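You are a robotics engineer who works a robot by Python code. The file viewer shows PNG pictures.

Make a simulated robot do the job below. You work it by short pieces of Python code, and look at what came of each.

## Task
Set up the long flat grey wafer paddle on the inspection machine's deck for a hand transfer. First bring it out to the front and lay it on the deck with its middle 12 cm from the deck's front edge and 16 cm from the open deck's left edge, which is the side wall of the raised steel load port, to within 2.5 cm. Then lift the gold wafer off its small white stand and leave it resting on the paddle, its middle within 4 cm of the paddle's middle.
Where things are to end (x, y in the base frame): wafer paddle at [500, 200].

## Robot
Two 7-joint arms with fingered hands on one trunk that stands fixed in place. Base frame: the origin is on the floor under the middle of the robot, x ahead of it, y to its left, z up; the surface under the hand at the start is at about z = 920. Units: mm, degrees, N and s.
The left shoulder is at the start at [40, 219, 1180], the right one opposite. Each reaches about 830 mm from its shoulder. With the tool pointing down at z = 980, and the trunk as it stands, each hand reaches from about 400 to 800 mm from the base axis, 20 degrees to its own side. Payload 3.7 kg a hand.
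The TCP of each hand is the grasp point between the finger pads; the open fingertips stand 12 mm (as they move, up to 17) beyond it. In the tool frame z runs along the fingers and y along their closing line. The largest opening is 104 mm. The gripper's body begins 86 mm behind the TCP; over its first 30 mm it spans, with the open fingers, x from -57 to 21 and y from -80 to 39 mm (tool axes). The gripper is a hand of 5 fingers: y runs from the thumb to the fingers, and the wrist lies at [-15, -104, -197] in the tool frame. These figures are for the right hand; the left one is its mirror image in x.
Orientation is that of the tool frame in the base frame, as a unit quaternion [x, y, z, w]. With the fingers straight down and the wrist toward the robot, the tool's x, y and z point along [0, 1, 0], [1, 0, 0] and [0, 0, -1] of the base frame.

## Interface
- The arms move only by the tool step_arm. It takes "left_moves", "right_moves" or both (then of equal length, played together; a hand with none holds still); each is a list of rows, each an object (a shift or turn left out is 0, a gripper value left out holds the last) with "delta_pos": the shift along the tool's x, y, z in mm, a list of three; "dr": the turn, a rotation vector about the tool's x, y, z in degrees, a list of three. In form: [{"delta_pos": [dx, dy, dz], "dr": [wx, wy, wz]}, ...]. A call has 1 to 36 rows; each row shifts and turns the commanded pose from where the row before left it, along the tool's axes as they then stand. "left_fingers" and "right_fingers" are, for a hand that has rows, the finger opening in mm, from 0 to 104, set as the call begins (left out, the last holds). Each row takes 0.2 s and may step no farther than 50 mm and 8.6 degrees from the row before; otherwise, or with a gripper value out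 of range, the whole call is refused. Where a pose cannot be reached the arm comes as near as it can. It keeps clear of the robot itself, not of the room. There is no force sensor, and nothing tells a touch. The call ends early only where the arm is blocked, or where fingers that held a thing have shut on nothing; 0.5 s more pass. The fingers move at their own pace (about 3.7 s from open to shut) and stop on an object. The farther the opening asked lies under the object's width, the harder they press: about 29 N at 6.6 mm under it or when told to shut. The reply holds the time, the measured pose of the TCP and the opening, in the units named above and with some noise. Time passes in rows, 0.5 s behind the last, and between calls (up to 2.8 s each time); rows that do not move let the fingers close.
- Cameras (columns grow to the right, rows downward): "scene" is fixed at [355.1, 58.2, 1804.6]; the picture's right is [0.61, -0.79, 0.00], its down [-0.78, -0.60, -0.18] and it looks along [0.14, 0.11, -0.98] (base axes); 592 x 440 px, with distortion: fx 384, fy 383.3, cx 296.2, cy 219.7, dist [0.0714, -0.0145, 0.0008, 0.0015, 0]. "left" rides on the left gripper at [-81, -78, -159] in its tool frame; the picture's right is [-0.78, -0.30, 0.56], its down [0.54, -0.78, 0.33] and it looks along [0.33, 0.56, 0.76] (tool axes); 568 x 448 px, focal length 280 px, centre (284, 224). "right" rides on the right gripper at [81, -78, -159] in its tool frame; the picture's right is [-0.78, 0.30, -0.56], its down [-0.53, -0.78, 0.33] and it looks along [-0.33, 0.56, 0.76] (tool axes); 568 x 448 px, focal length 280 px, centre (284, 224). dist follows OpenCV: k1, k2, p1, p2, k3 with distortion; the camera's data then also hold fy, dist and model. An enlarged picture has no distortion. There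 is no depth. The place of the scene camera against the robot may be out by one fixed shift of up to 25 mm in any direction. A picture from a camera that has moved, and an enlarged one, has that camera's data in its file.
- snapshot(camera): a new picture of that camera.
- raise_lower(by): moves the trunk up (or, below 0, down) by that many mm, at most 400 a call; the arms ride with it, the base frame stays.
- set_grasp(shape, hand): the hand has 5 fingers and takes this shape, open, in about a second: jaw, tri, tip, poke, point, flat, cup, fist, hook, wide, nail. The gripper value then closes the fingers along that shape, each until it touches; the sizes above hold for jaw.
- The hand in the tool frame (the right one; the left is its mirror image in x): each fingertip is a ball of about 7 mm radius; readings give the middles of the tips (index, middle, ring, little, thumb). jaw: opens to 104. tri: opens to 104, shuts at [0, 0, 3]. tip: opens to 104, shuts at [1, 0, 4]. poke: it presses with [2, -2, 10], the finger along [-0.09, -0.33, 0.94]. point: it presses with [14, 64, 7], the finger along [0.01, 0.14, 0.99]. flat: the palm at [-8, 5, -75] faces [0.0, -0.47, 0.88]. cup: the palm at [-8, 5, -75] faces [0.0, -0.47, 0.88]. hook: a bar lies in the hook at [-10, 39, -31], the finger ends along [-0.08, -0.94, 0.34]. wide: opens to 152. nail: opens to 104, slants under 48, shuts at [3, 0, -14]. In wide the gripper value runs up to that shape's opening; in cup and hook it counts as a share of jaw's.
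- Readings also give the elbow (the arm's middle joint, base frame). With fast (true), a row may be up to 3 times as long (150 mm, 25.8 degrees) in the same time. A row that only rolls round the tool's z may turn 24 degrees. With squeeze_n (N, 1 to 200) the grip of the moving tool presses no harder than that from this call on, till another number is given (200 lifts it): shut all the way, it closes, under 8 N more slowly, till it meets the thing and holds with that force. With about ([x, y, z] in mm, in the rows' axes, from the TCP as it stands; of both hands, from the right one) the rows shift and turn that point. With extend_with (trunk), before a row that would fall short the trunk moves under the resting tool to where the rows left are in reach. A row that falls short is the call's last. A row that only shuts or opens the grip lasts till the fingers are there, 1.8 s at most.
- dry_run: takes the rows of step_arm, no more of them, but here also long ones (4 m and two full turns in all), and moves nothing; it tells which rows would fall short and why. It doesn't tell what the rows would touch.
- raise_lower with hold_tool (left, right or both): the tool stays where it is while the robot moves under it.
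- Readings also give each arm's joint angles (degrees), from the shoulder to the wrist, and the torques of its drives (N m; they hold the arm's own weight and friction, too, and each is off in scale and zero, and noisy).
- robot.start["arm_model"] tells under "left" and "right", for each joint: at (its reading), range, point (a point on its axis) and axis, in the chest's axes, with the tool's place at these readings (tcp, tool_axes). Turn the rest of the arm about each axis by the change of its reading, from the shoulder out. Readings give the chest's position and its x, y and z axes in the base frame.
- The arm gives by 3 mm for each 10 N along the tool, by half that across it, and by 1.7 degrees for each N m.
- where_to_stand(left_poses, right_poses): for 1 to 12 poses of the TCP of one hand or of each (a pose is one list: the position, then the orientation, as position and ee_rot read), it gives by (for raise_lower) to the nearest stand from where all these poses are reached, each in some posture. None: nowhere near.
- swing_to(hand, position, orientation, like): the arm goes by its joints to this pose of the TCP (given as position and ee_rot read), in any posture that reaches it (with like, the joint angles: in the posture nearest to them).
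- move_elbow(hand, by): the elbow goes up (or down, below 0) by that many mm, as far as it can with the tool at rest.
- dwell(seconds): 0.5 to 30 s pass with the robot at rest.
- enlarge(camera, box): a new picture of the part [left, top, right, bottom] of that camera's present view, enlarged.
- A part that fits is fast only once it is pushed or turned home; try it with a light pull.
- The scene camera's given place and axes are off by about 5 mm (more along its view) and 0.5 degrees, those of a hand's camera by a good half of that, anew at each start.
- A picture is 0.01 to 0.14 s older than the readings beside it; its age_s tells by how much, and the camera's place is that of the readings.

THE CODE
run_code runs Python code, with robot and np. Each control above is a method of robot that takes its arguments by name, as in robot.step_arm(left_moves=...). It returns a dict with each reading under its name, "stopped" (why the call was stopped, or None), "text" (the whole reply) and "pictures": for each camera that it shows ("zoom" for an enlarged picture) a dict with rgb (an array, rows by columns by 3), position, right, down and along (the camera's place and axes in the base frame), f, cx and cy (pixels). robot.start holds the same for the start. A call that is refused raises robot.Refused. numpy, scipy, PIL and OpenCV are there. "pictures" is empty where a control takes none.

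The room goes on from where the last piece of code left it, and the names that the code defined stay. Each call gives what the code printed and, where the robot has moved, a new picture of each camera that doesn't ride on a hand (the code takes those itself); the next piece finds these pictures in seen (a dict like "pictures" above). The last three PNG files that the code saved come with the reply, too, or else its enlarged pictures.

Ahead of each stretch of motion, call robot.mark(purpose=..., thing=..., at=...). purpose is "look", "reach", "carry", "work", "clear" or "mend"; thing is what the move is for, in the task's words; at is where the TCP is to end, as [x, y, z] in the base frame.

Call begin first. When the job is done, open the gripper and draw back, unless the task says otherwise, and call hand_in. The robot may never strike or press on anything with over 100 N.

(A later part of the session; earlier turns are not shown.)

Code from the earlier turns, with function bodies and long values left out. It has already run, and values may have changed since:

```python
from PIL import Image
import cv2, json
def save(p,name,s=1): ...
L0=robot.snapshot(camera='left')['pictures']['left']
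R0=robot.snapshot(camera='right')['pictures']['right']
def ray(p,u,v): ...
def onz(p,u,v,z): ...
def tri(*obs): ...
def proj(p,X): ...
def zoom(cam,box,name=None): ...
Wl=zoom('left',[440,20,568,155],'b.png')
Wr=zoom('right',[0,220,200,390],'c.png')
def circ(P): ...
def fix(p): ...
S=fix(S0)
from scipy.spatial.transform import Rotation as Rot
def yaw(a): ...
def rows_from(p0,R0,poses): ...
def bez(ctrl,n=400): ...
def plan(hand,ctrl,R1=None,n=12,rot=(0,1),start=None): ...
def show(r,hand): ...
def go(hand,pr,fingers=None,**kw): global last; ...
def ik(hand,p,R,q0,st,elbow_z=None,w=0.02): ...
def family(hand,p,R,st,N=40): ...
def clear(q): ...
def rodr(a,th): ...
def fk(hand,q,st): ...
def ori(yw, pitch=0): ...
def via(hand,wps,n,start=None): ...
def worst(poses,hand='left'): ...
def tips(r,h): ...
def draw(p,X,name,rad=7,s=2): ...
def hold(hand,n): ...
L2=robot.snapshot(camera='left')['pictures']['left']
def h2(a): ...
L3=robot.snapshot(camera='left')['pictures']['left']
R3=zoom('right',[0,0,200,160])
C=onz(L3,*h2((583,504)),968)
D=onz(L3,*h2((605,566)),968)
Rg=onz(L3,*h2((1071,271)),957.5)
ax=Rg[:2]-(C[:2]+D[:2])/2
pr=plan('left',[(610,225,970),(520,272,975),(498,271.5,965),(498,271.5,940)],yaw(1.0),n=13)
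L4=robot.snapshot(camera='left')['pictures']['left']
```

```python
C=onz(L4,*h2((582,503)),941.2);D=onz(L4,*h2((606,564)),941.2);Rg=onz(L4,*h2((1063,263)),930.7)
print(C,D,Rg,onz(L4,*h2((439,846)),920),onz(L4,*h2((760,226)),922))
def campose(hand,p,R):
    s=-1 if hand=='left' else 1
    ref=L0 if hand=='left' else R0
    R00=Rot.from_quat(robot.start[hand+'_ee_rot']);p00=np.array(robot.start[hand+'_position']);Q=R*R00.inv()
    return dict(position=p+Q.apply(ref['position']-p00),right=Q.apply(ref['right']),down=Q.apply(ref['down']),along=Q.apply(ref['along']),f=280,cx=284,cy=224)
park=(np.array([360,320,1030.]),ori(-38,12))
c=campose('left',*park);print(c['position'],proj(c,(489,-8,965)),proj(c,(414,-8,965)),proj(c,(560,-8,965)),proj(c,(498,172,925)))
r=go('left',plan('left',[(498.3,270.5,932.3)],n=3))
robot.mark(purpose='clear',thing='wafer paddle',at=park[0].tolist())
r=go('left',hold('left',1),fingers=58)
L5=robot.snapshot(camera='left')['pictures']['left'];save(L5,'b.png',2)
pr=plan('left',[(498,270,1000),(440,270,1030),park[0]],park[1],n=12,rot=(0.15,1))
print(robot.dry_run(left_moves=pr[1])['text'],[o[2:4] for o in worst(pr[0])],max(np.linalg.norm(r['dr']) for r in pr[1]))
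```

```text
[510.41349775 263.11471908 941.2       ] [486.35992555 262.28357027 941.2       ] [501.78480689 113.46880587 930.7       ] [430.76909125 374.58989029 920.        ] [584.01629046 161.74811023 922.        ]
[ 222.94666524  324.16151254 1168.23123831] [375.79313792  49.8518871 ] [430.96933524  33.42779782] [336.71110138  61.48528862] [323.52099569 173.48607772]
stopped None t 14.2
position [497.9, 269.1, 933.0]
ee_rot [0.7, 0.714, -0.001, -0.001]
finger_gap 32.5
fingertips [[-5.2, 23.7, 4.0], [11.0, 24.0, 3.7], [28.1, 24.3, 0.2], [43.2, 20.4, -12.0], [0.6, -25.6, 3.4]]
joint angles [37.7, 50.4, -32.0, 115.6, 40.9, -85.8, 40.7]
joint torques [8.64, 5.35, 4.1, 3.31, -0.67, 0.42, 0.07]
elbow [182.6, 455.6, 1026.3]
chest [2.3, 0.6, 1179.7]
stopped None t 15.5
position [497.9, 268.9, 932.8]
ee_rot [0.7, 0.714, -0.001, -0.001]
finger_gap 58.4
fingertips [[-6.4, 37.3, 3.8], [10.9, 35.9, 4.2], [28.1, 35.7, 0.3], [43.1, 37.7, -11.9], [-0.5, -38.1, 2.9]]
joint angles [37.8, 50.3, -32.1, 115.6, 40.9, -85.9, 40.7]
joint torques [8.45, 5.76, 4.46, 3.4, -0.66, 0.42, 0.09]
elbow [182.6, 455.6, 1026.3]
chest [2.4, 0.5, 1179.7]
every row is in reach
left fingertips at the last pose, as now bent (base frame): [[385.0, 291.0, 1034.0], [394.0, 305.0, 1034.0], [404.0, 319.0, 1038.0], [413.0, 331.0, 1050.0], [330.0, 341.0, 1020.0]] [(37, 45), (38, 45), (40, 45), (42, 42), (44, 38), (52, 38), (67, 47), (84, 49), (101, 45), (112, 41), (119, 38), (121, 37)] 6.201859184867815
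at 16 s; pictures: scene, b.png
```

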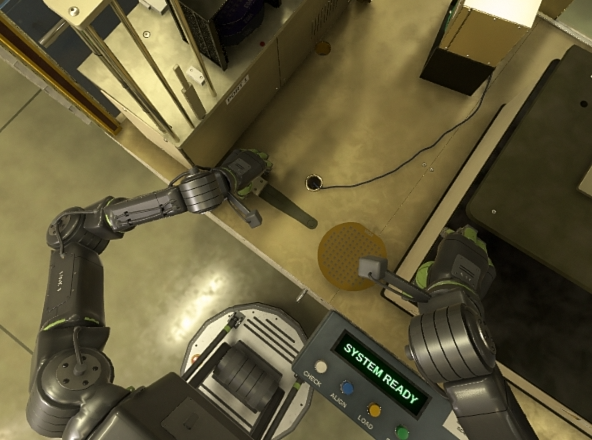

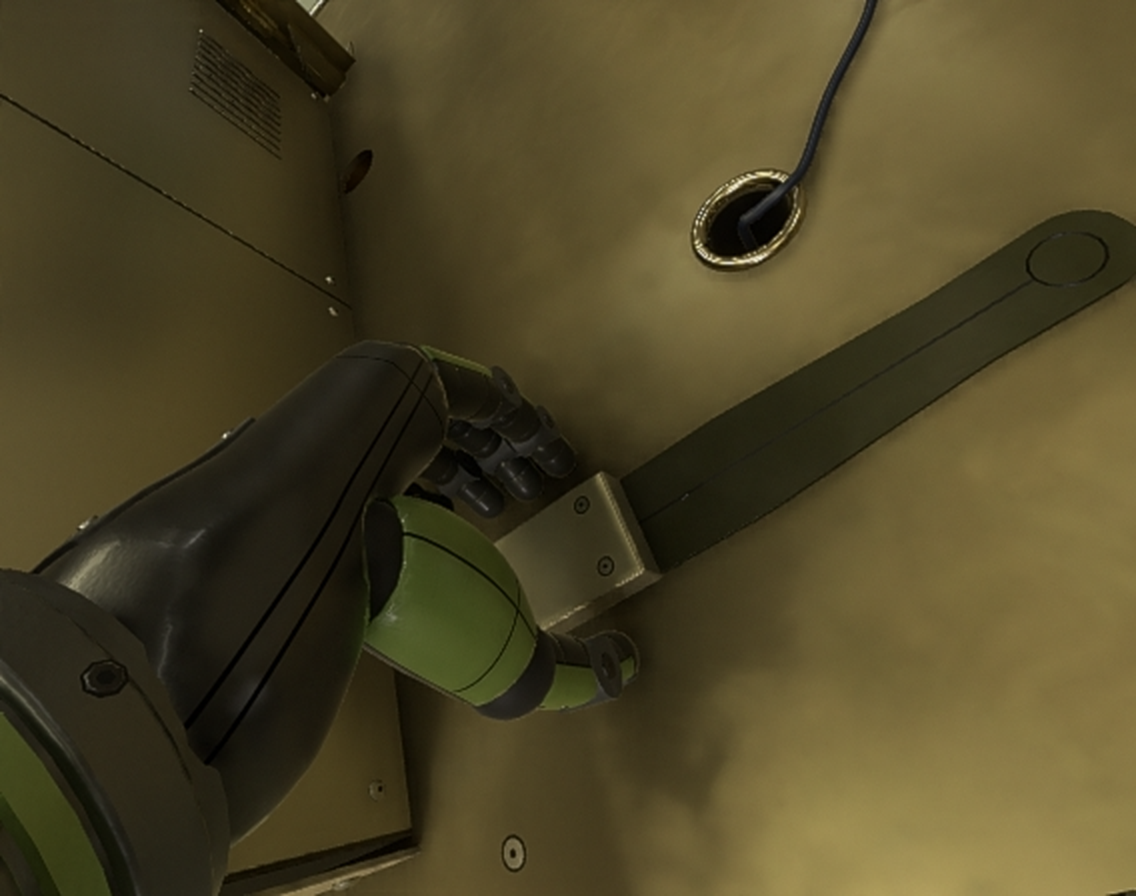

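```python
park=(np.array([355,318,1000.]),ori(-38,18))
pr=plan('left',[(498,270,995),(450,268,1010),park[0]],park[1],n=12,rot=(0.15,1))
txt=robot.dry_run(left_moves=pr[1])['text'];print(txt,[o[2:4] for o in worst(pr[0])],max(np.linalg.norm(r['dr']) for r in pr[1]))
if txt.startswith('every'):
    robot.mark(purpose='clear',thing='wafer paddle',at=park[0].tolist())
    r=go('left',pr)
    L6=robot.snapshot(camera='left')['pictures']['left'];save(L6,'a.png',2)
    u=proj(L6,(489,-8,950));Wl2=zoom('left',[int(u[0]-70),max(0,int(u[1]-55)),int(u[0]+70),int(u[1]+55)]);save(Wl2,'b.png',2)
    R6=robot.snapshot(camera='right')['pictures']['right'];save(R6,'c.png',2)
```

```text
every row is in reach
left fingertips at the last pose, as now bent (base frame): [[379.0, 290.0, 1008.0], [389.0, 304.0, 1008.0], [398.0, 318.0, 1012.0], [406.0, 331.0, 1024.0], [326.0, 339.0, 986.0]] [(37, 45), (38, 45), (40, 45), (43, 43), (49, 39), (62, 42), (80, 47), (101, 43), (118, 38), (130, 34), (137, 33), (140, 34)] 6.517097000244303
stopped None t 18.5
position [354.8, 315.6, 1001.1]
ee_rot [0.888, 0.432, 0.067, 0.14]
finger_gap 58.2
fingertips [[-6.0, 36.0, 3.9], [10.9, 35.9, 4.2], [28.1, 35.7, 0.3], [43.1, 37.7, -11.9], [0.6, -36.7, 2.9]]
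joint angles [47.6, 110.6, -62.7, 131.8, 126.1, -20.3, -40.6]
joint torques [2.93, 8.08, 4.05, -0.6, 0.34, 0.55, 0.07]
elbow [-23.0, 522.4, 1254.8]
chest [1.7, 0.5, 1181.4]
at 19 s; pictures: scene, a.png, b.png, c.png
```

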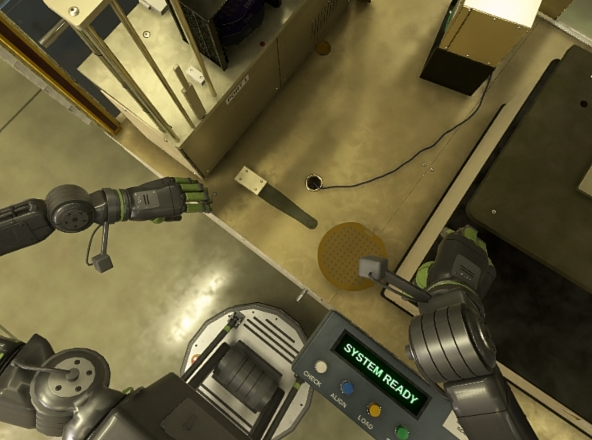

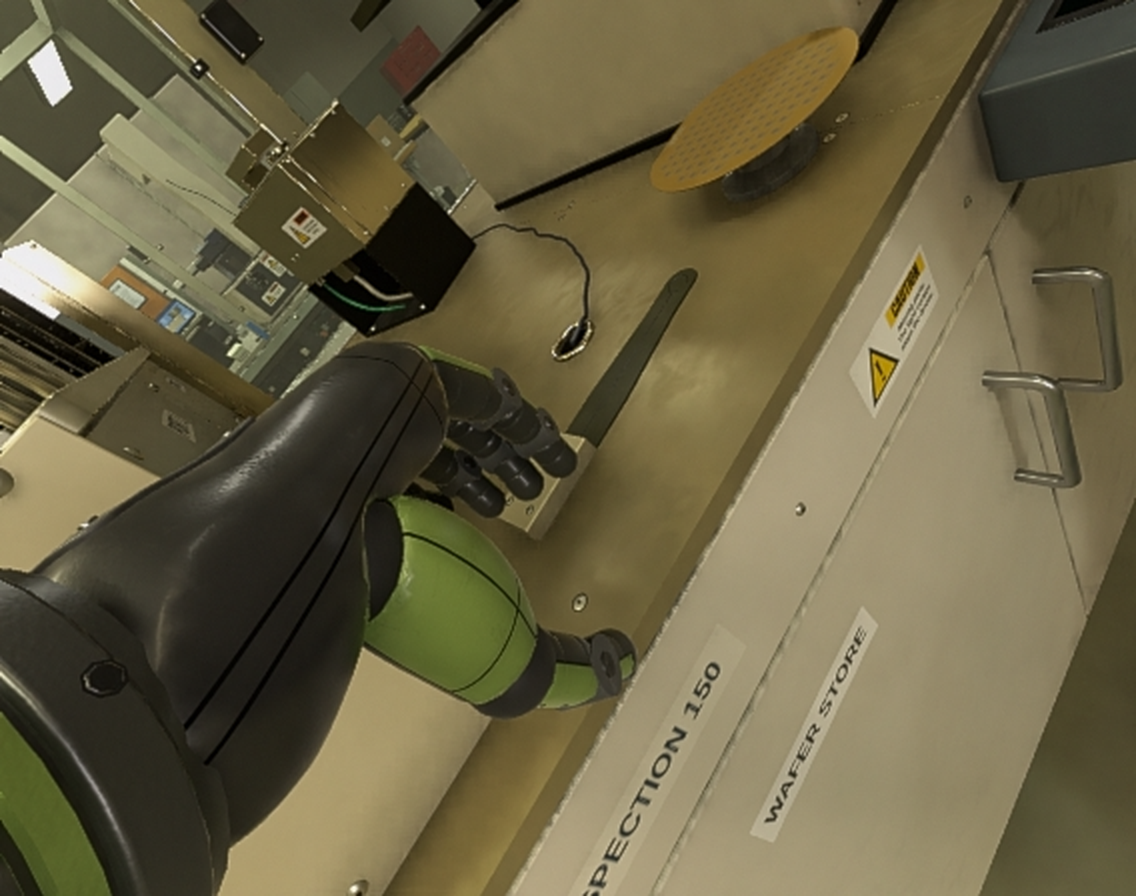

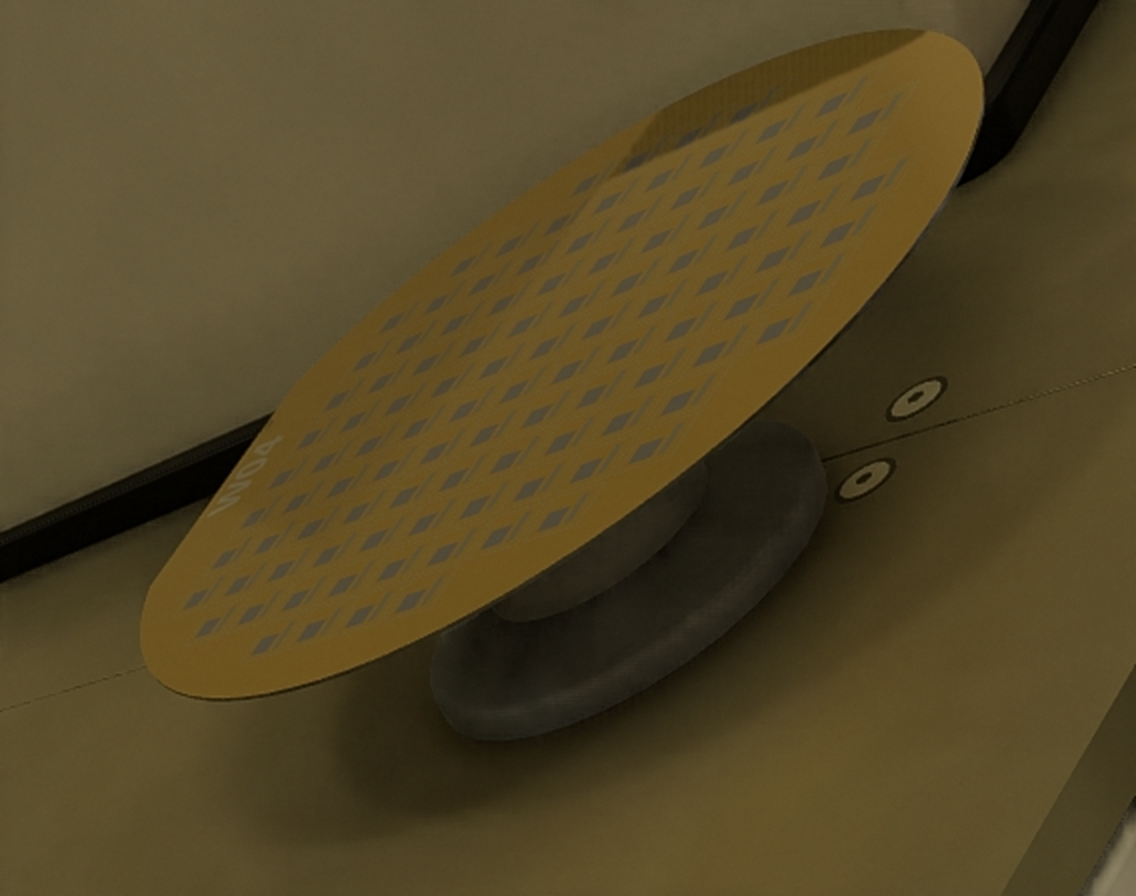

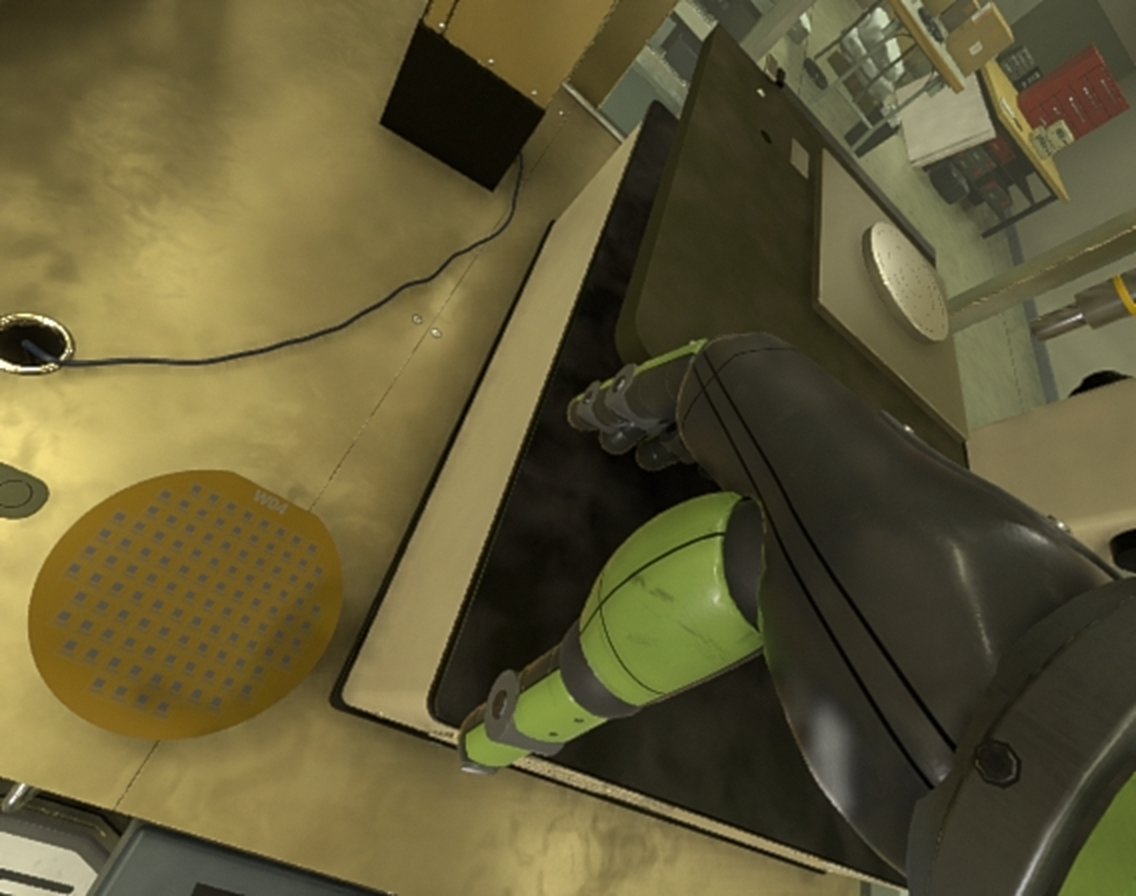

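```python
robot.mark(purpose='reach',thing='gold wafer',at=[487,-8,952])
r=robot.set_grasp(shape='wide',hand='right');last=r;show(r,'right');print(r['text'])
R7=robot.snapshot(camera='right')['pictures']['right'];draw(R7,tips(r,'right'),'a.png')
Zs2=zoom('scene',[225,150,400,300]);save(Zs2,'b.png',2)
```

```text
stopped None t 19.4
position [515.9, -95.8, 1199.3]
ee_rot [0.707, 0.707, -0.001, 0.0]
finger_gap 148.0
fingertips [[6.4, 82.0, -12.9], [-10.7, 79.6, -10.6], [-28.2, 78.7, -13.9], [-45.9, 73.7, -33.4], [0.4, -83.3, -14.2]]
joint angles [120.3, 31.3, -89.9, 95.2, -96.0, 87.2, -116.0]
joint torques [13.38, -1.48, 7.08, -1.09, -0.82, -0.24, 0.07]
elbow [283.0, -367.9, 1322.0]
chest [1.7, 0.7, 1181.4]
t: 19.4
left_position: [354.6, 316.0, 1001.0]
left_ee_rot: [0.888, 0.432, 0.067, 0.14]
left_finger_gap: 58.2
left_shape: jaw
left_fingertips: [[-6.0, 36.0, 3.9], [10.9, 35.9, 4.2], [28.1, 35.7, 0.3], [43.1, 37.7, -11.9], [0.6, -36.7, 2.9]]
left_joint angles: [47.6, 110.7, -62.7, 131.8, 126.0, -20.3, -40.6]
left_joint torques: [2.5, 7.86, 4.32, -0.41, 0.23, 0.62, 0.08]
left_elbow: [-23.0, 522.4, 1254.8]
right_position: [515.9, -95.8, 1199.3]
right_ee_rot: [0.707, 0.707, -0.001, 0.0]
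right_finger_gap: 148.0
right_shape: wide
right_fingertips: [[6.4, 82.0, -12.9], [-10.7, 79.6, -10.6], [-28.2, 78.7, -13.9], [-45.9, 73.7, -33.4], [0.4, -83.3, -14.2]]
right_joint angles: [120.3, 31.3, -89.9, 95.2, -96.0, 87.2, -116.0]
right_joint torques: [13.38, -1.48, 7.08, -1.09, -0.82, -0.24, 0.07]
right_elbow: [283.0, -367.9, 1322.0]
trunk travel left (down, up): [-417.0, 54.0]
chest position: [1.7, 0.7, 1181.4]
chest axes: [[1.0, 0.0, -0.0012], [0.0, 1.0, -0.0013], [0.0012, 0.0013, 1.0]]
at 19 s; pictures: scene, a.png, b.png
```

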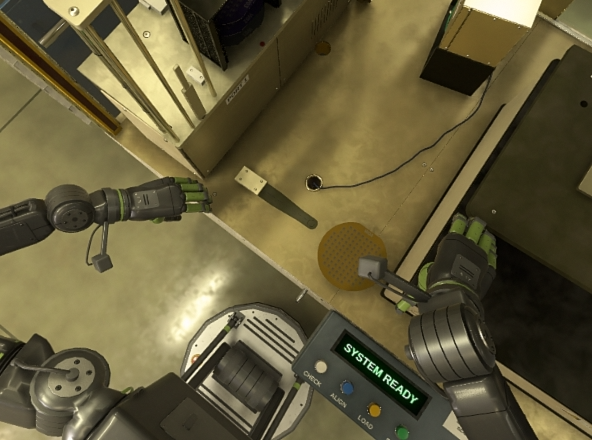

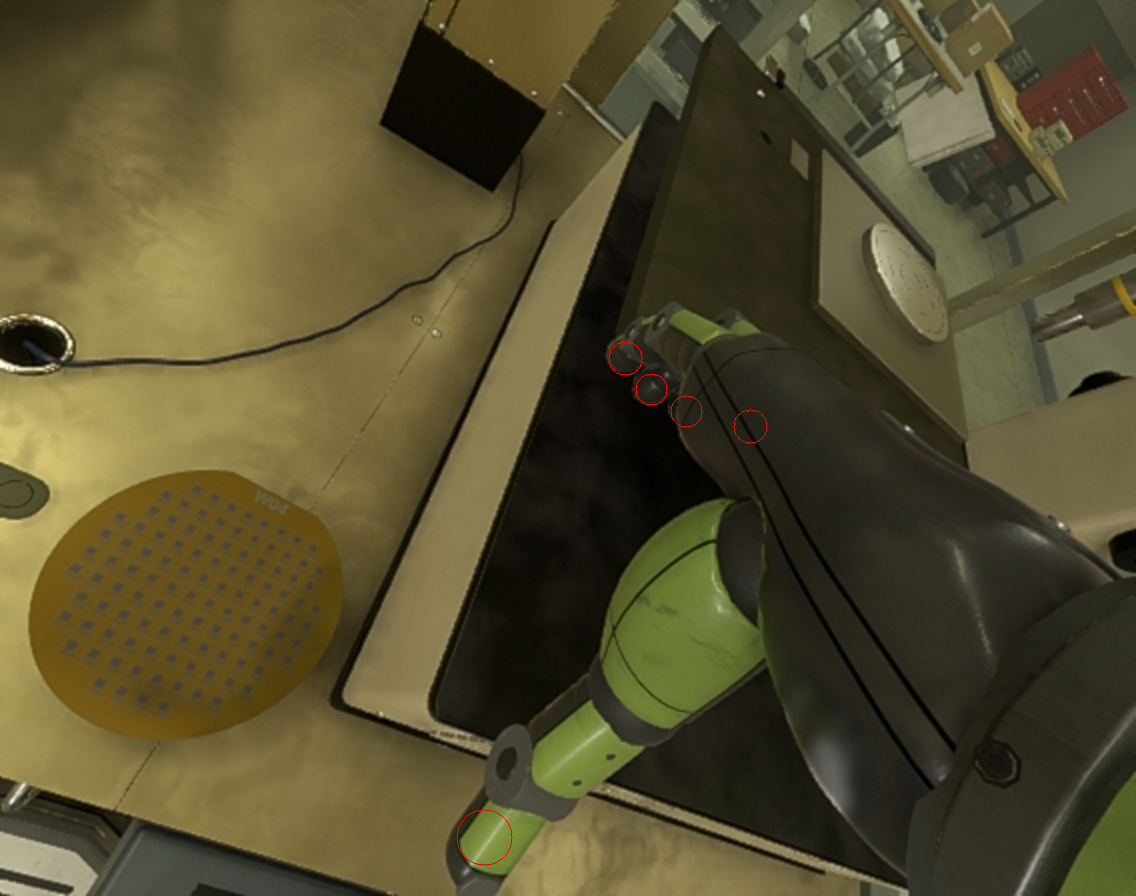

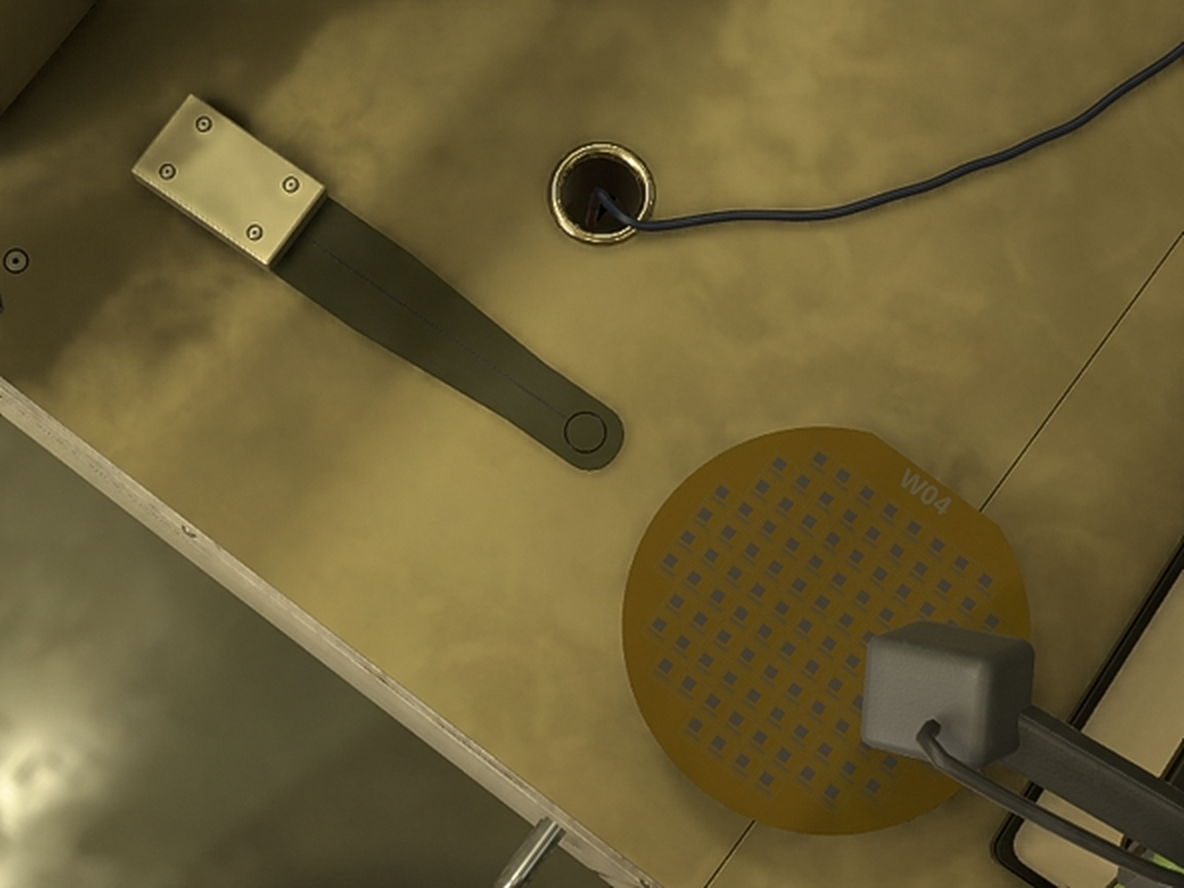

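```python
Zf=fix(Zs2)
for n,q,z in [('A',(204,124),934.5),('B',(167,171),934.5),('C',(291,185),934.5),('D',(254,232),934.5),('ring',(586,432),923.5),('tip',(617,455),923),('FL',(191,95),934),('NL',(132,171),934),('FR',(327,189),934),('NR',(269,265),934),('grom',(601,193),922),('f1',(873,433),966),('f2',(1000,526),966)]:
    print(n,onz(Zf,*h2(q),z).round(1))
print(onz(L5,*h2((581,505)),934),onz(L5,*h2((605,566)),934),onz(L5,*h2((1068,259)),923.5))
print('die1',tri((Wl2,*h2((196,599))),(Wr,260,65)),tri((Wl2,*h2((196,599))),(Wl,312,217)),tri((Wl2,*h2((196,599))),(Zf,*h2((819,459)))))
print(circ([onz(Zf,*h2(q),966) for q in [(622,630),(826,835),(826,426),(873,433),(1000,526)]]))
for z in (1050,1080,1110,1140): print(z,onz(R0,216,357,z).round(),onz(R0,310,170,z).round())
pr=plan('right',[(497,-5,1180),(487,-3,1100),(487,-3,982)],yaw(5),n=11)
pr2=plan('right',[(487,-3,953)],n=2,start=pr[0][-1])
pr3=plan('right',[(487,-3,1010),(497,172,1010),(497,172,915)],yaw(42),n=14,start=pr2[0][-1])
print([p.round().tolist() for p,_ in pr[0]])
print(robot.dry_run(right_moves=pr[1]+pr2[1]+pr3[1])['text'])
```

```text
A [505.8 304.6 934.5]
B [481.8 304.1 934.5]
C [507.2 261.5 934.5]
D [483.3 261.2 934.5]
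ring [501.  109.9 923.5]
tip [501.2  94.7 923. ]
FL [512.1 316.4 934. ]
NL [473.4 315.2 934. ]
FR [514.7 249.3 934. ]
NR [476.5 248.3 934. ]
grom [582.5 163.9 922. ]
f1 [559.2  21.4 966. ]
f2 [559.5 -36.5 966. ]
[509.89834081 261.1172756  934.        ] [485.944378   260.24680942 934.        ] [502.17105385 109.67777748 923.5       ]
die1 (array([538.6,  32. , 967.4]), [1.0, 1.0]) (array([540.3,  31.8, 967.1]), [0.0, 0.0]) (array([539.1,  32. , 967.5]), [0.6, 0.6])
(array([489.8,  -7.6]), np.float64(75.3), array([ 0.1, -0.1,  0. , -0.1,  0.1]))
1050 [ 469. -133. 1050.] [ 786. -161. 1050.]
1080 [ 466. -122. 1080.] [ 752. -147. 1080.]
1110 [ 462. -110. 1110.] [ 718. -133. 1110.]
1140 [ 459.  -99. 1140.] [ 684. -119. 1140.]
[[514.0, -91.0, 1198.0], [511.0, -76.0, 1194.0], [506.0, -55.0, 1183.0], [500.0, -32.0, 1162.0], [495.0, -16.0, 1131.0], [491.0, -8.0, 1094.0], [489.0, -4.0, 1059.0], [488.0, -3.0, 1027.0], [487.0, -3.0, 1003.0], [487.0, -3.0, 987.0], [487.0, -3.0, 982.0]]
every row is in reach
right fingertips at the last pose, as now bent (base frame): [[553.0, 230.0, 929.0], [562.0, 216.0, 927.0], [573.0, 203.0, 930.0], [581.0, 187.0, 949.0], [434.0, 115.0, 930.0]]
at 19 s; pictures: scene
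```

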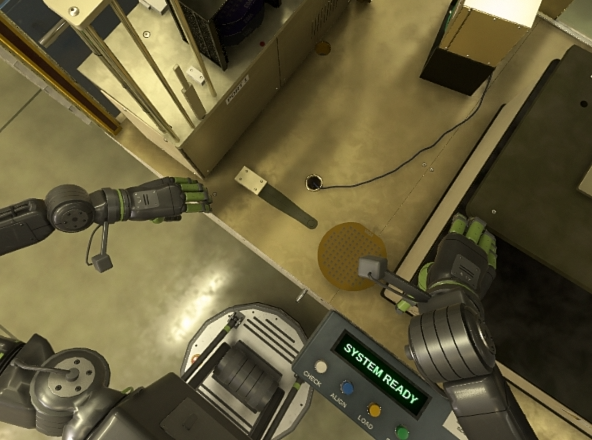

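```python
robot.mark(purpose='reach',thing='gold wafer',at=[489,-3,953])
pr=plan('right',[(497,-5,1180),(488.5,-3,1100),(488.5,-3,974)],yaw(4),n=11)
r=go('right',pr,fingers=152)
def zat(cam,P,X,w):
    u=proj(P,X);W,H=(592,440) if cam=='scene' else (568,448);h=w*H/W
    l=int(np.clip(u[0]-w/2,0,W-w));t=int(np.clip(u[1]-h/2,0,H-h));return zoom(cam,[l,t,int(l+w),int(t+h)])
def rim(c,z,n=48,r=75): return [np.array([c[0]+r*np.cos(a),c[1]+r*np.sin(a),z]) for a in np.linspace(0,2*np.pi,n,endpoint=False)]
def draw2(p,T,pts,name,s=2):
    im=cv2.resize(p['rgb'],None,fx=s,fy=s,interpolation=cv2.INTER_CUBIC).copy()
    im=(255*(im/255.)**0.7).astype(np.uint8)
    for x in T:
        u=(proj(p,x)+.5)*s-.5;rr=7*p['f']/((np.array(x)-p['position'])@p['along'])*s
        cv2.circle(im,(int(round(u[0])),int(round(u[1]))),max(1,int(rr)),(255,0,0),1)
    for x in pts:
        u=(proj(p,x)+.5)*s-.5;cv2.circle(im,(int(round(u[0])),int(round(u[1]))),1,(0,255,255),-1)
    Image.fromarray(im).save(name)
T=tips(r,'right');print(T.round(1))
R8=robot.snapshot(camera='right')['pictures']['right'];draw2(R8,T,rim((489.8,-7.6),967),'a.png')
Z8=zat('left',L6,(487,-8,975),150);draw2(Z8,T,rim((489.8,-7.6),967),'b.png')
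S8=fix(zat('scene',S,(487,-8,975),130));draw2(S8,T,rim((489.8,-7.6),967),'c.png')
```

```text
stopped None t 22.6
position [486.6, -3.9, 975.4]
ee_rot [0.683, 0.73, -0.001, 0.0]
finger_gap 150.7
fingertips [[5.7, 83.2, -13.9], [-11.2, 82.8, -13.0], [-27.4, 82.8, -17.0], [-44.5, 76.8, -36.6], [-0.1, -84.1, -15.1]]
joint angles [100.5, 20.4, -103.3, 107.6, -121.4, 75.2, -89.5]
joint torques [15.02, 0.95, 7.44, 0.52, -0.85, 0.12, 0.07]
elbow [340.3, -312.9, 1232.8]
chest [1.4, 2.2, 1179.3]
[[ 569.3    7.3  989.2]
 [ 570.    -9.6  988.3]
 [ 571.1  -25.7  992.3]
 [ 566.2  -43.1 1011.9]
 [ 402.7   -9.6  990.6]]
at 23 s; pictures: scene, a.png, b.png, c.png
```

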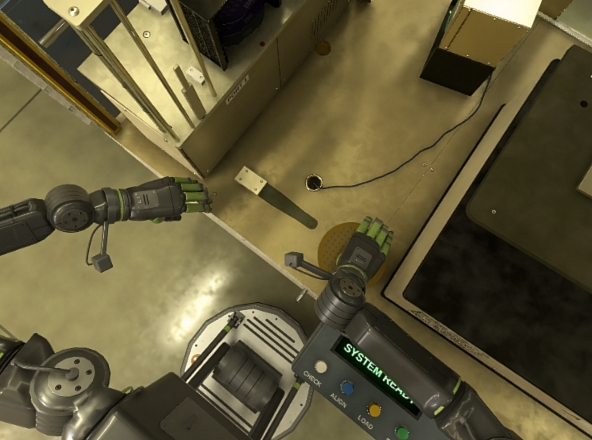

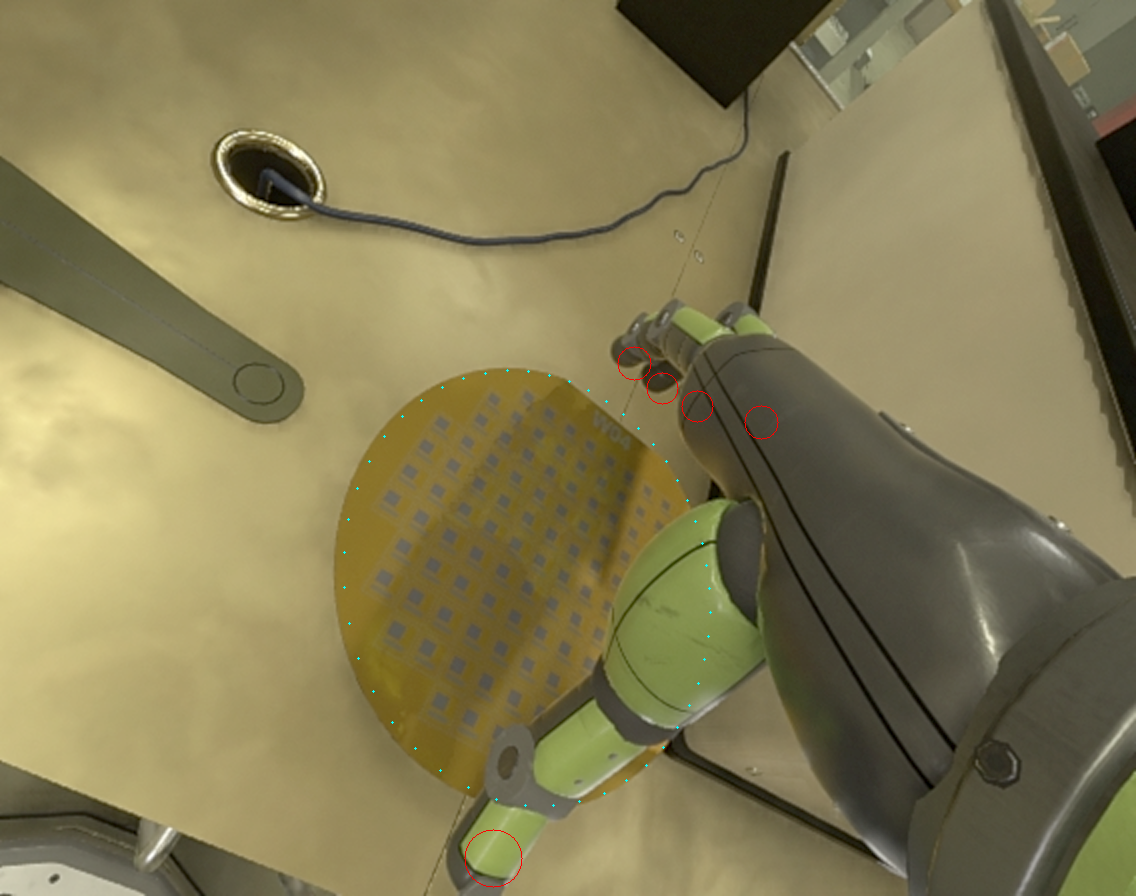

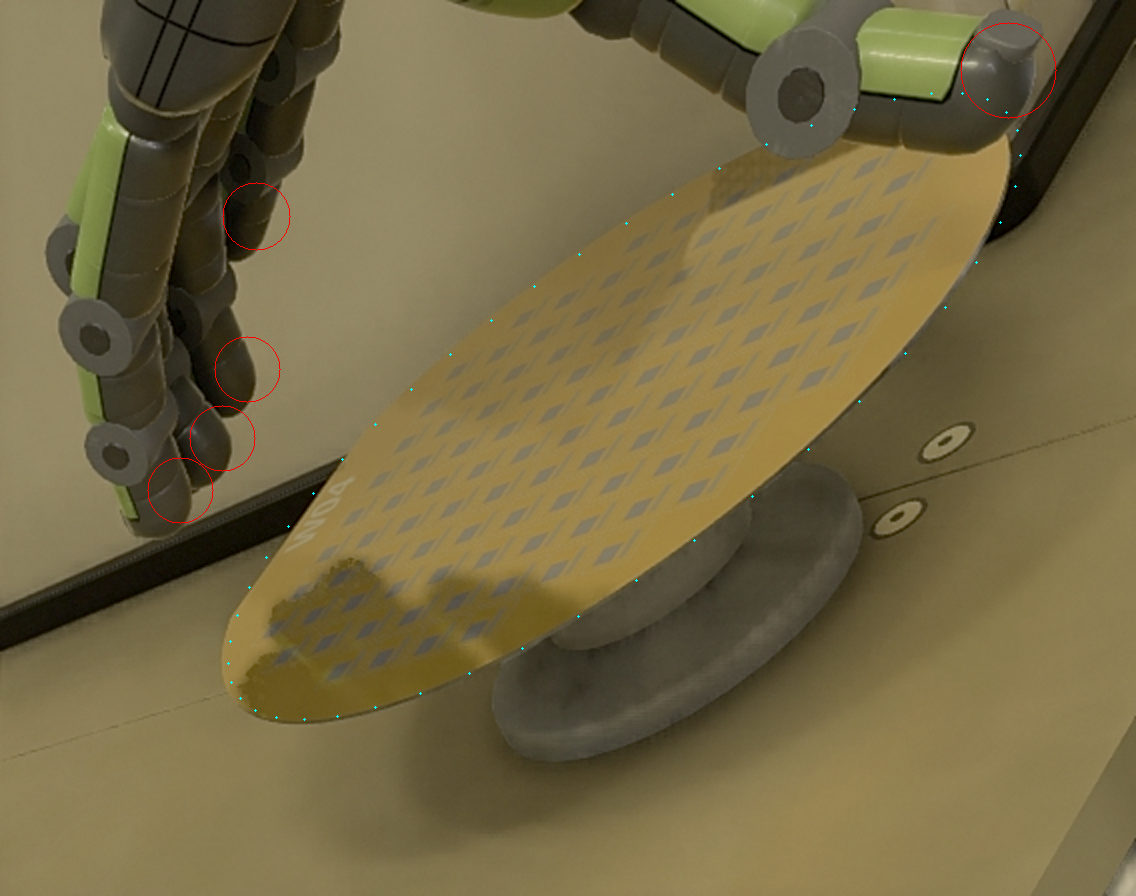

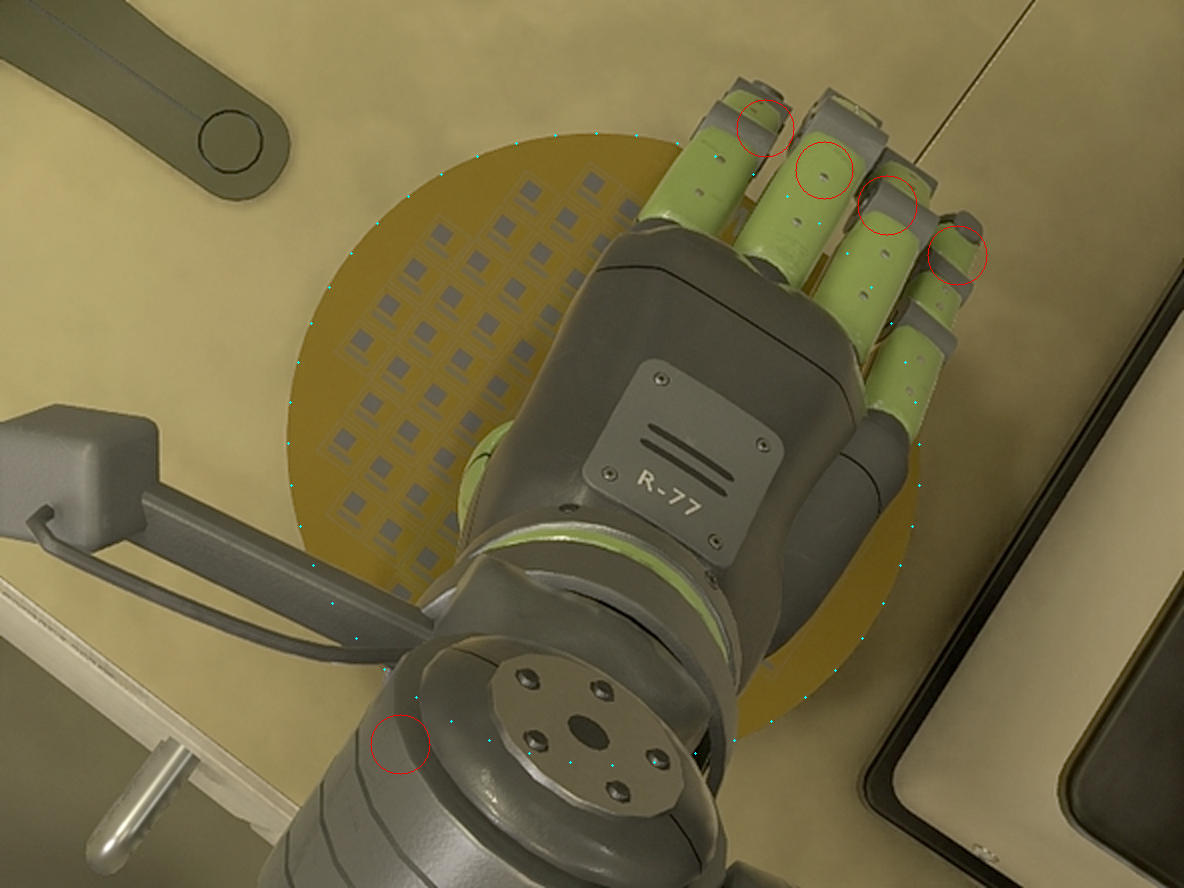

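```python
def plane_view(p,origin,ex,ey,W,H,sc,name,grid=10,marks=()):
    # picture warped on the plane origin + a*ex + b*ey (ey is up), sc px per mm
    origin,ex,ey=map(lambda v:np.array(v,float),(origin,ex,ey))
    a=(np.arange(int(W*sc))/sc-W/2);b=(H/2-np.arange(int(H*sc))/sc)
    X=origin+a[None,:,None]*ex+b[:,None,None]*ey-p['position']
    zz=X@p['along'];u=p['cx']+p['f']*(X@p['right'])/zz;v=p['cy']+p['f']*(X@p['down'])/zz
    im=cv2.remap(p['rgb'],u.astype(np.float32),v.astype(np.float32),cv2.INTER_CUBIC)
    im=(255*(im/255.)**0.7).astype(np.uint8);ov=im.copy()
    if grid:
        oa=origin@ex;ob=origin@ey
        for g in np.arange(np.ceil((oa-W/2)/grid)*grid,oa+W/2,grid):
            x=int(round((g-oa+W/2)*sc));cv2.line(ov,(x,0),(x,im.shape[0]),(0,255,255),1);cv2.putText(im,str(int(g)),(x+1,12),0,0.4,(255,255,255),1);cv2.putText(ov,str(int(g)),(x+1,12),0,0.4,(255,255,255),1)
        for g in np.arange(np.ceil((ob-H/2)/grid)*grid,ob+H/2,grid):
            y=int(round((H/2-(g-ob))*sc));cv2.line(ov,(0,y),(im.shape[1],y),(0,255,255),1);cv2.putText(im,str(int(g)),(1,y-2),0,0.4,(255,255,255),1);cv2.putText(ov,str(int(g)),(1,y-2),0,0.4,(255,255,255),1)
    im=cv2.addWeighted(im,0.75,ov,0.25,0)
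    for m in marks:
        o=np.array(p['position']);n=np.cross(ex,ey);d=np.array(m)-o;q=o+d*((origin-o)@n)/(d@n)-origin
        cv2.circle(im,(int((q@ex+W/2)*sc),int((H/2-q@ey)*sc)),3,(255,0,0),-1)
    Image.fromarray(im).save(name)
Z9=zat('left',L6,(487,-8,1000),230)
plane_view(Z9,(487,-8,1000),(-1,0,0),(0,0,1),230,170,5,'a.png',marks=T)
Zt=zat('left',L6,(412,-8,990),70);plane_view(Zt,(412,-9,990),(-1,0,0),(0,0,1),70,70,12,'b.png',marks=T)
Zg=zat('left',L6,(562,-5,990),60);plane_view(Zg,(565,7,995),(-1,0,0),(0,0,1),90,70,12,'c.png',marks=T)
```

```text
at 23 s; pictures: a.png, b.png, c.png
```

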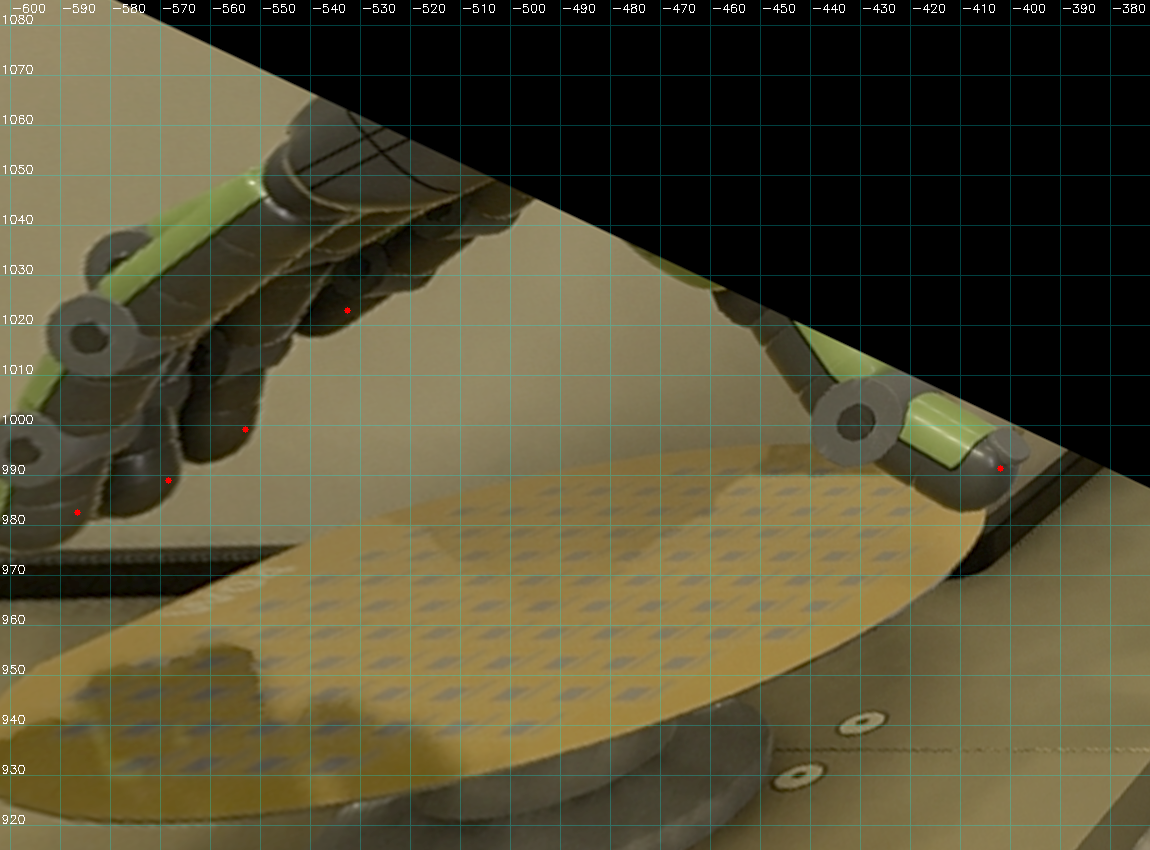

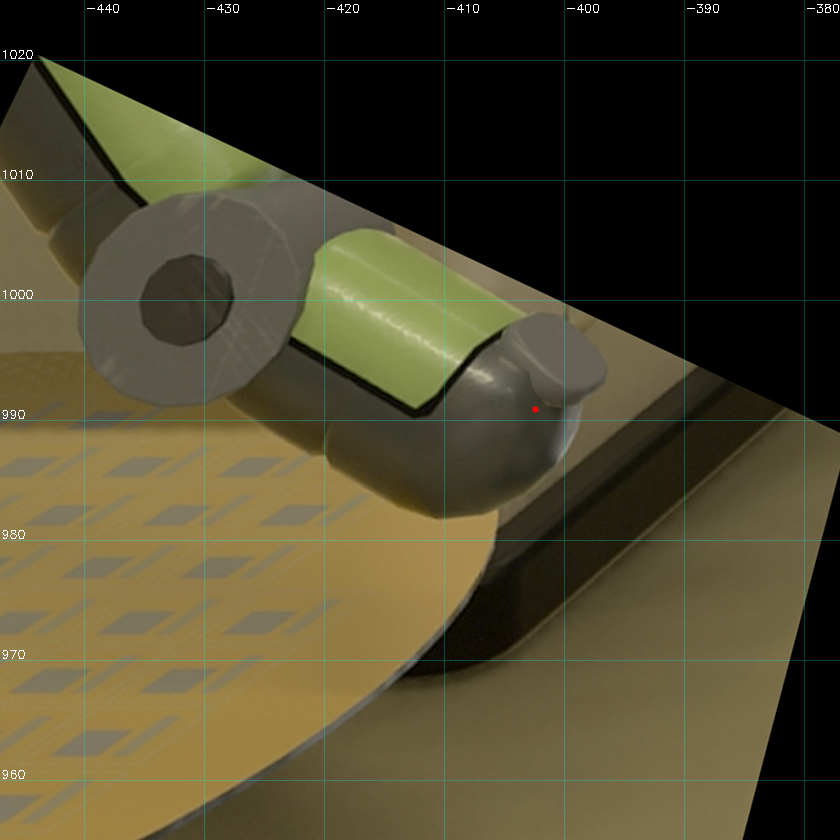

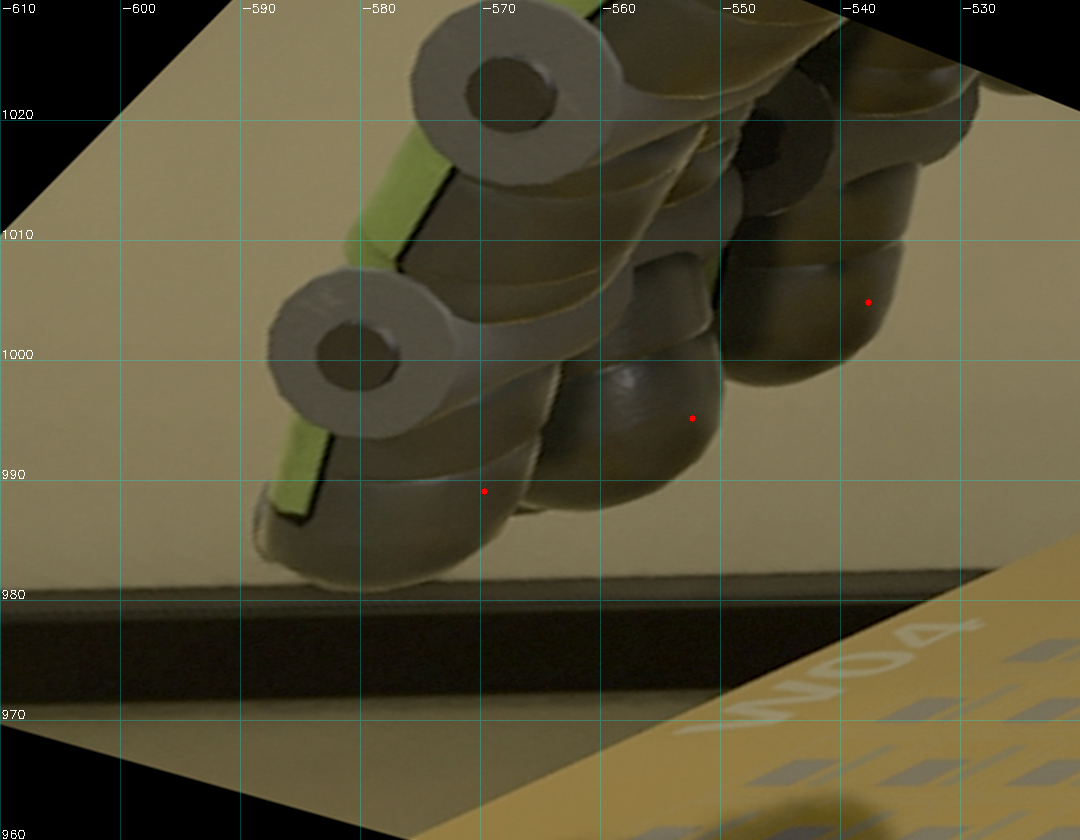

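```python
print('thumb joint',tri((R8,*h2((508,762))),(Z8,*h2((801,94)))))
print('panel corner',tri((S,829/2.5,776/2.5),(R0,137/2,821/2)),'front',tri((S,731/2.5,917/2.5),(L6,*h2((983,95)))))
print('machine corner',onz(R8,*h2((668,748)),920),onz(R8,*h2((684,735)),930))
AX=38.;a=np.array([np.cos(np.radians(AX)),np.sin(np.radians(AX)),0]);W=np.array([490,-7,966.5])
RL=ori(AX,-12);RR=ori(AX,-5)
cL=np.array([2.5,55,2.0]);cR=np.array([-2.7,94,-15.0])
def pair(W,gap):
    return (W+a*(74.6+gap)-RL.apply(cL),RL),(W-a*(74.6+gap)-RR.apply(cR),RR)
def spheres(hand,p,R,wide=False):
    s=-1 if hand=='left' else 1;f=83 if wide else 59;z=-14 if wide else 3
    L=[((x,f+3,z),8) for x in(6,-11,-28)]+[((-44,f,z-22),8),((0,-f,z),9),((0,-f*.75,-30),11),((5,-40,-70),20)]+[((x,f-8,-35),10) for x in(6,-11,-28,-45)]
    L+=[((x,y,zz),22) for x in(0,-36) for y,zz in((25,-75),(-5,-100),(-35,-125))]+[((-15,-65,-155),38),((-15,-104,-197),50),((85,-85,-168),25),((50,-75,-160),10)]
    return np.array([p+R.apply([s*c[0],c[1],c[2]]) for c,_ in L]),np.array([r for _,r in L])
def checks(pl,prr):
    out=[]
    for (p,R),(q,Q) in zip(pl,prr):
        A,ra=spheres('left',p,R);B,rb=spheres('right',q,Q,True)
        d=(np.linalg.norm(A[:,None]-B[None],axis=2)-ra[:,None]-rb[None]).min()
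        C=np.r_[A,B];rc=np.r_[ra,rb]
        mach=(np.sqrt(np.maximum(467-C[:,0],0)**2+np.maximum(C[:,1]+116,0)**2+np.maximum(C[:,2]-1095,0)**2)-rc).min()
        port=(np.hypot(np.maximum(430-C[:,0],0),np.maximum(375-C[:,1],0))-rc).min()
        waf=(np.hypot(np.maximum(np.linalg.norm(C[:,:2]-W[:2],axis=1)-75,0),C[:,2]-W[2])-rc).min()
        out.append((round(d),round(mach),round(port),round(waf)))
    return out
Lp,Rp=pair(W,7);print(Lp[0],Rp[0])
up=np.array([0,0,1.])
pl=plan('left',[(470,230,1040),Lp[0]+up*60+a*10,Lp[0]+up*70,Lp[0]],RL,n=20,rot=(0,0.85))
prr=plan('right',[(430,-20,985),Rp[0]+up*40-a*5,Rp[0]+up*40,Rp[0]],RR,n=14,rot=(0.1,0.9))
prr=(prr[0]+[prr[0][-1]]*6,prr[1]+[{}]*6)
print(checks(pl[0],prr[0]),max(np.linalg.norm(r['dr']) for r in pl[1]))
D=np.array([495,171,930.]);Ws_=[W+up*10,W+up*10+[2,90,0],D+up*45,D]
pl2=[pair(w,0)[0] for w in Ws_];pr2=[pair(w,0)[1] for w in Ws_]
print(checks(pl2,pr2))
print(robot.dry_run(left_moves=pl[1]+rows_from(*pl[0][-1],pl2),right_moves=prr[1]+rows_from(*prr[0][-1],pr2))['text'])
```

```text
thumb joint (array([ 421. ,    5. , 1005.9]), [1.0, 1.0])
panel corner (array([371.4, -48.3, 886.4]), [0.9, 0.9]) front (array([286.9, -12. , 956.5]), [65.1, 65.1])
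machine corner [ 466.55776502 -116.45053062  920.        ] [ 472.16563581 -114.84021519  930.        ]
[513.77500894   8.40252722 979.8914382 ] [ 349.21470091 -113.56718142  959.74971935]
[(198, 53, 37, 15), (197, 51, 34, 15), (198, 46, 32, 17), (202, 40, 34, 19), (190, 34, 42, 21), (168, 25, 51, 23), (151, 20, 68, 24), (144, 22, 91, 26), (147, 18, 119, 26), (161, 17, 147, 23), (161, 22, 174, 17), (133, 22, 198, 10), (109, 22, 222, 7), (90, 22, 245, 7), (75, 22, 265, 7), (63, 22, 280, 7), (54, 22, 285, 7), (51, 22, 286, 7), (48, 22, 286, 6), (47, 22, 286, 6)] 7.441391965115732
[(34, 20, 290, 2), (34, 86, 200, 2), (34, 154, 112, 27), (34, 154, 112, 17)]
every row is in reach
left fingertips at the last pose, as now bent (base frame): [[543.0, 197.0, 932.0], [532.0, 211.0, 932.0], [523.0, 225.0, 936.0], [517.0, 239.0, 947.0], [483.0, 158.0, 948.0]]
right fingertips at the last pose, as now bent (base frame): [[421.0, 124.0, 931.0], [431.0, 110.0, 930.0], [442.0, 97.0, 934.0], [449.0, 81.0, 954.0], [293.0, 17.0, 946.0]]
at 23 s; pictures: scene
```

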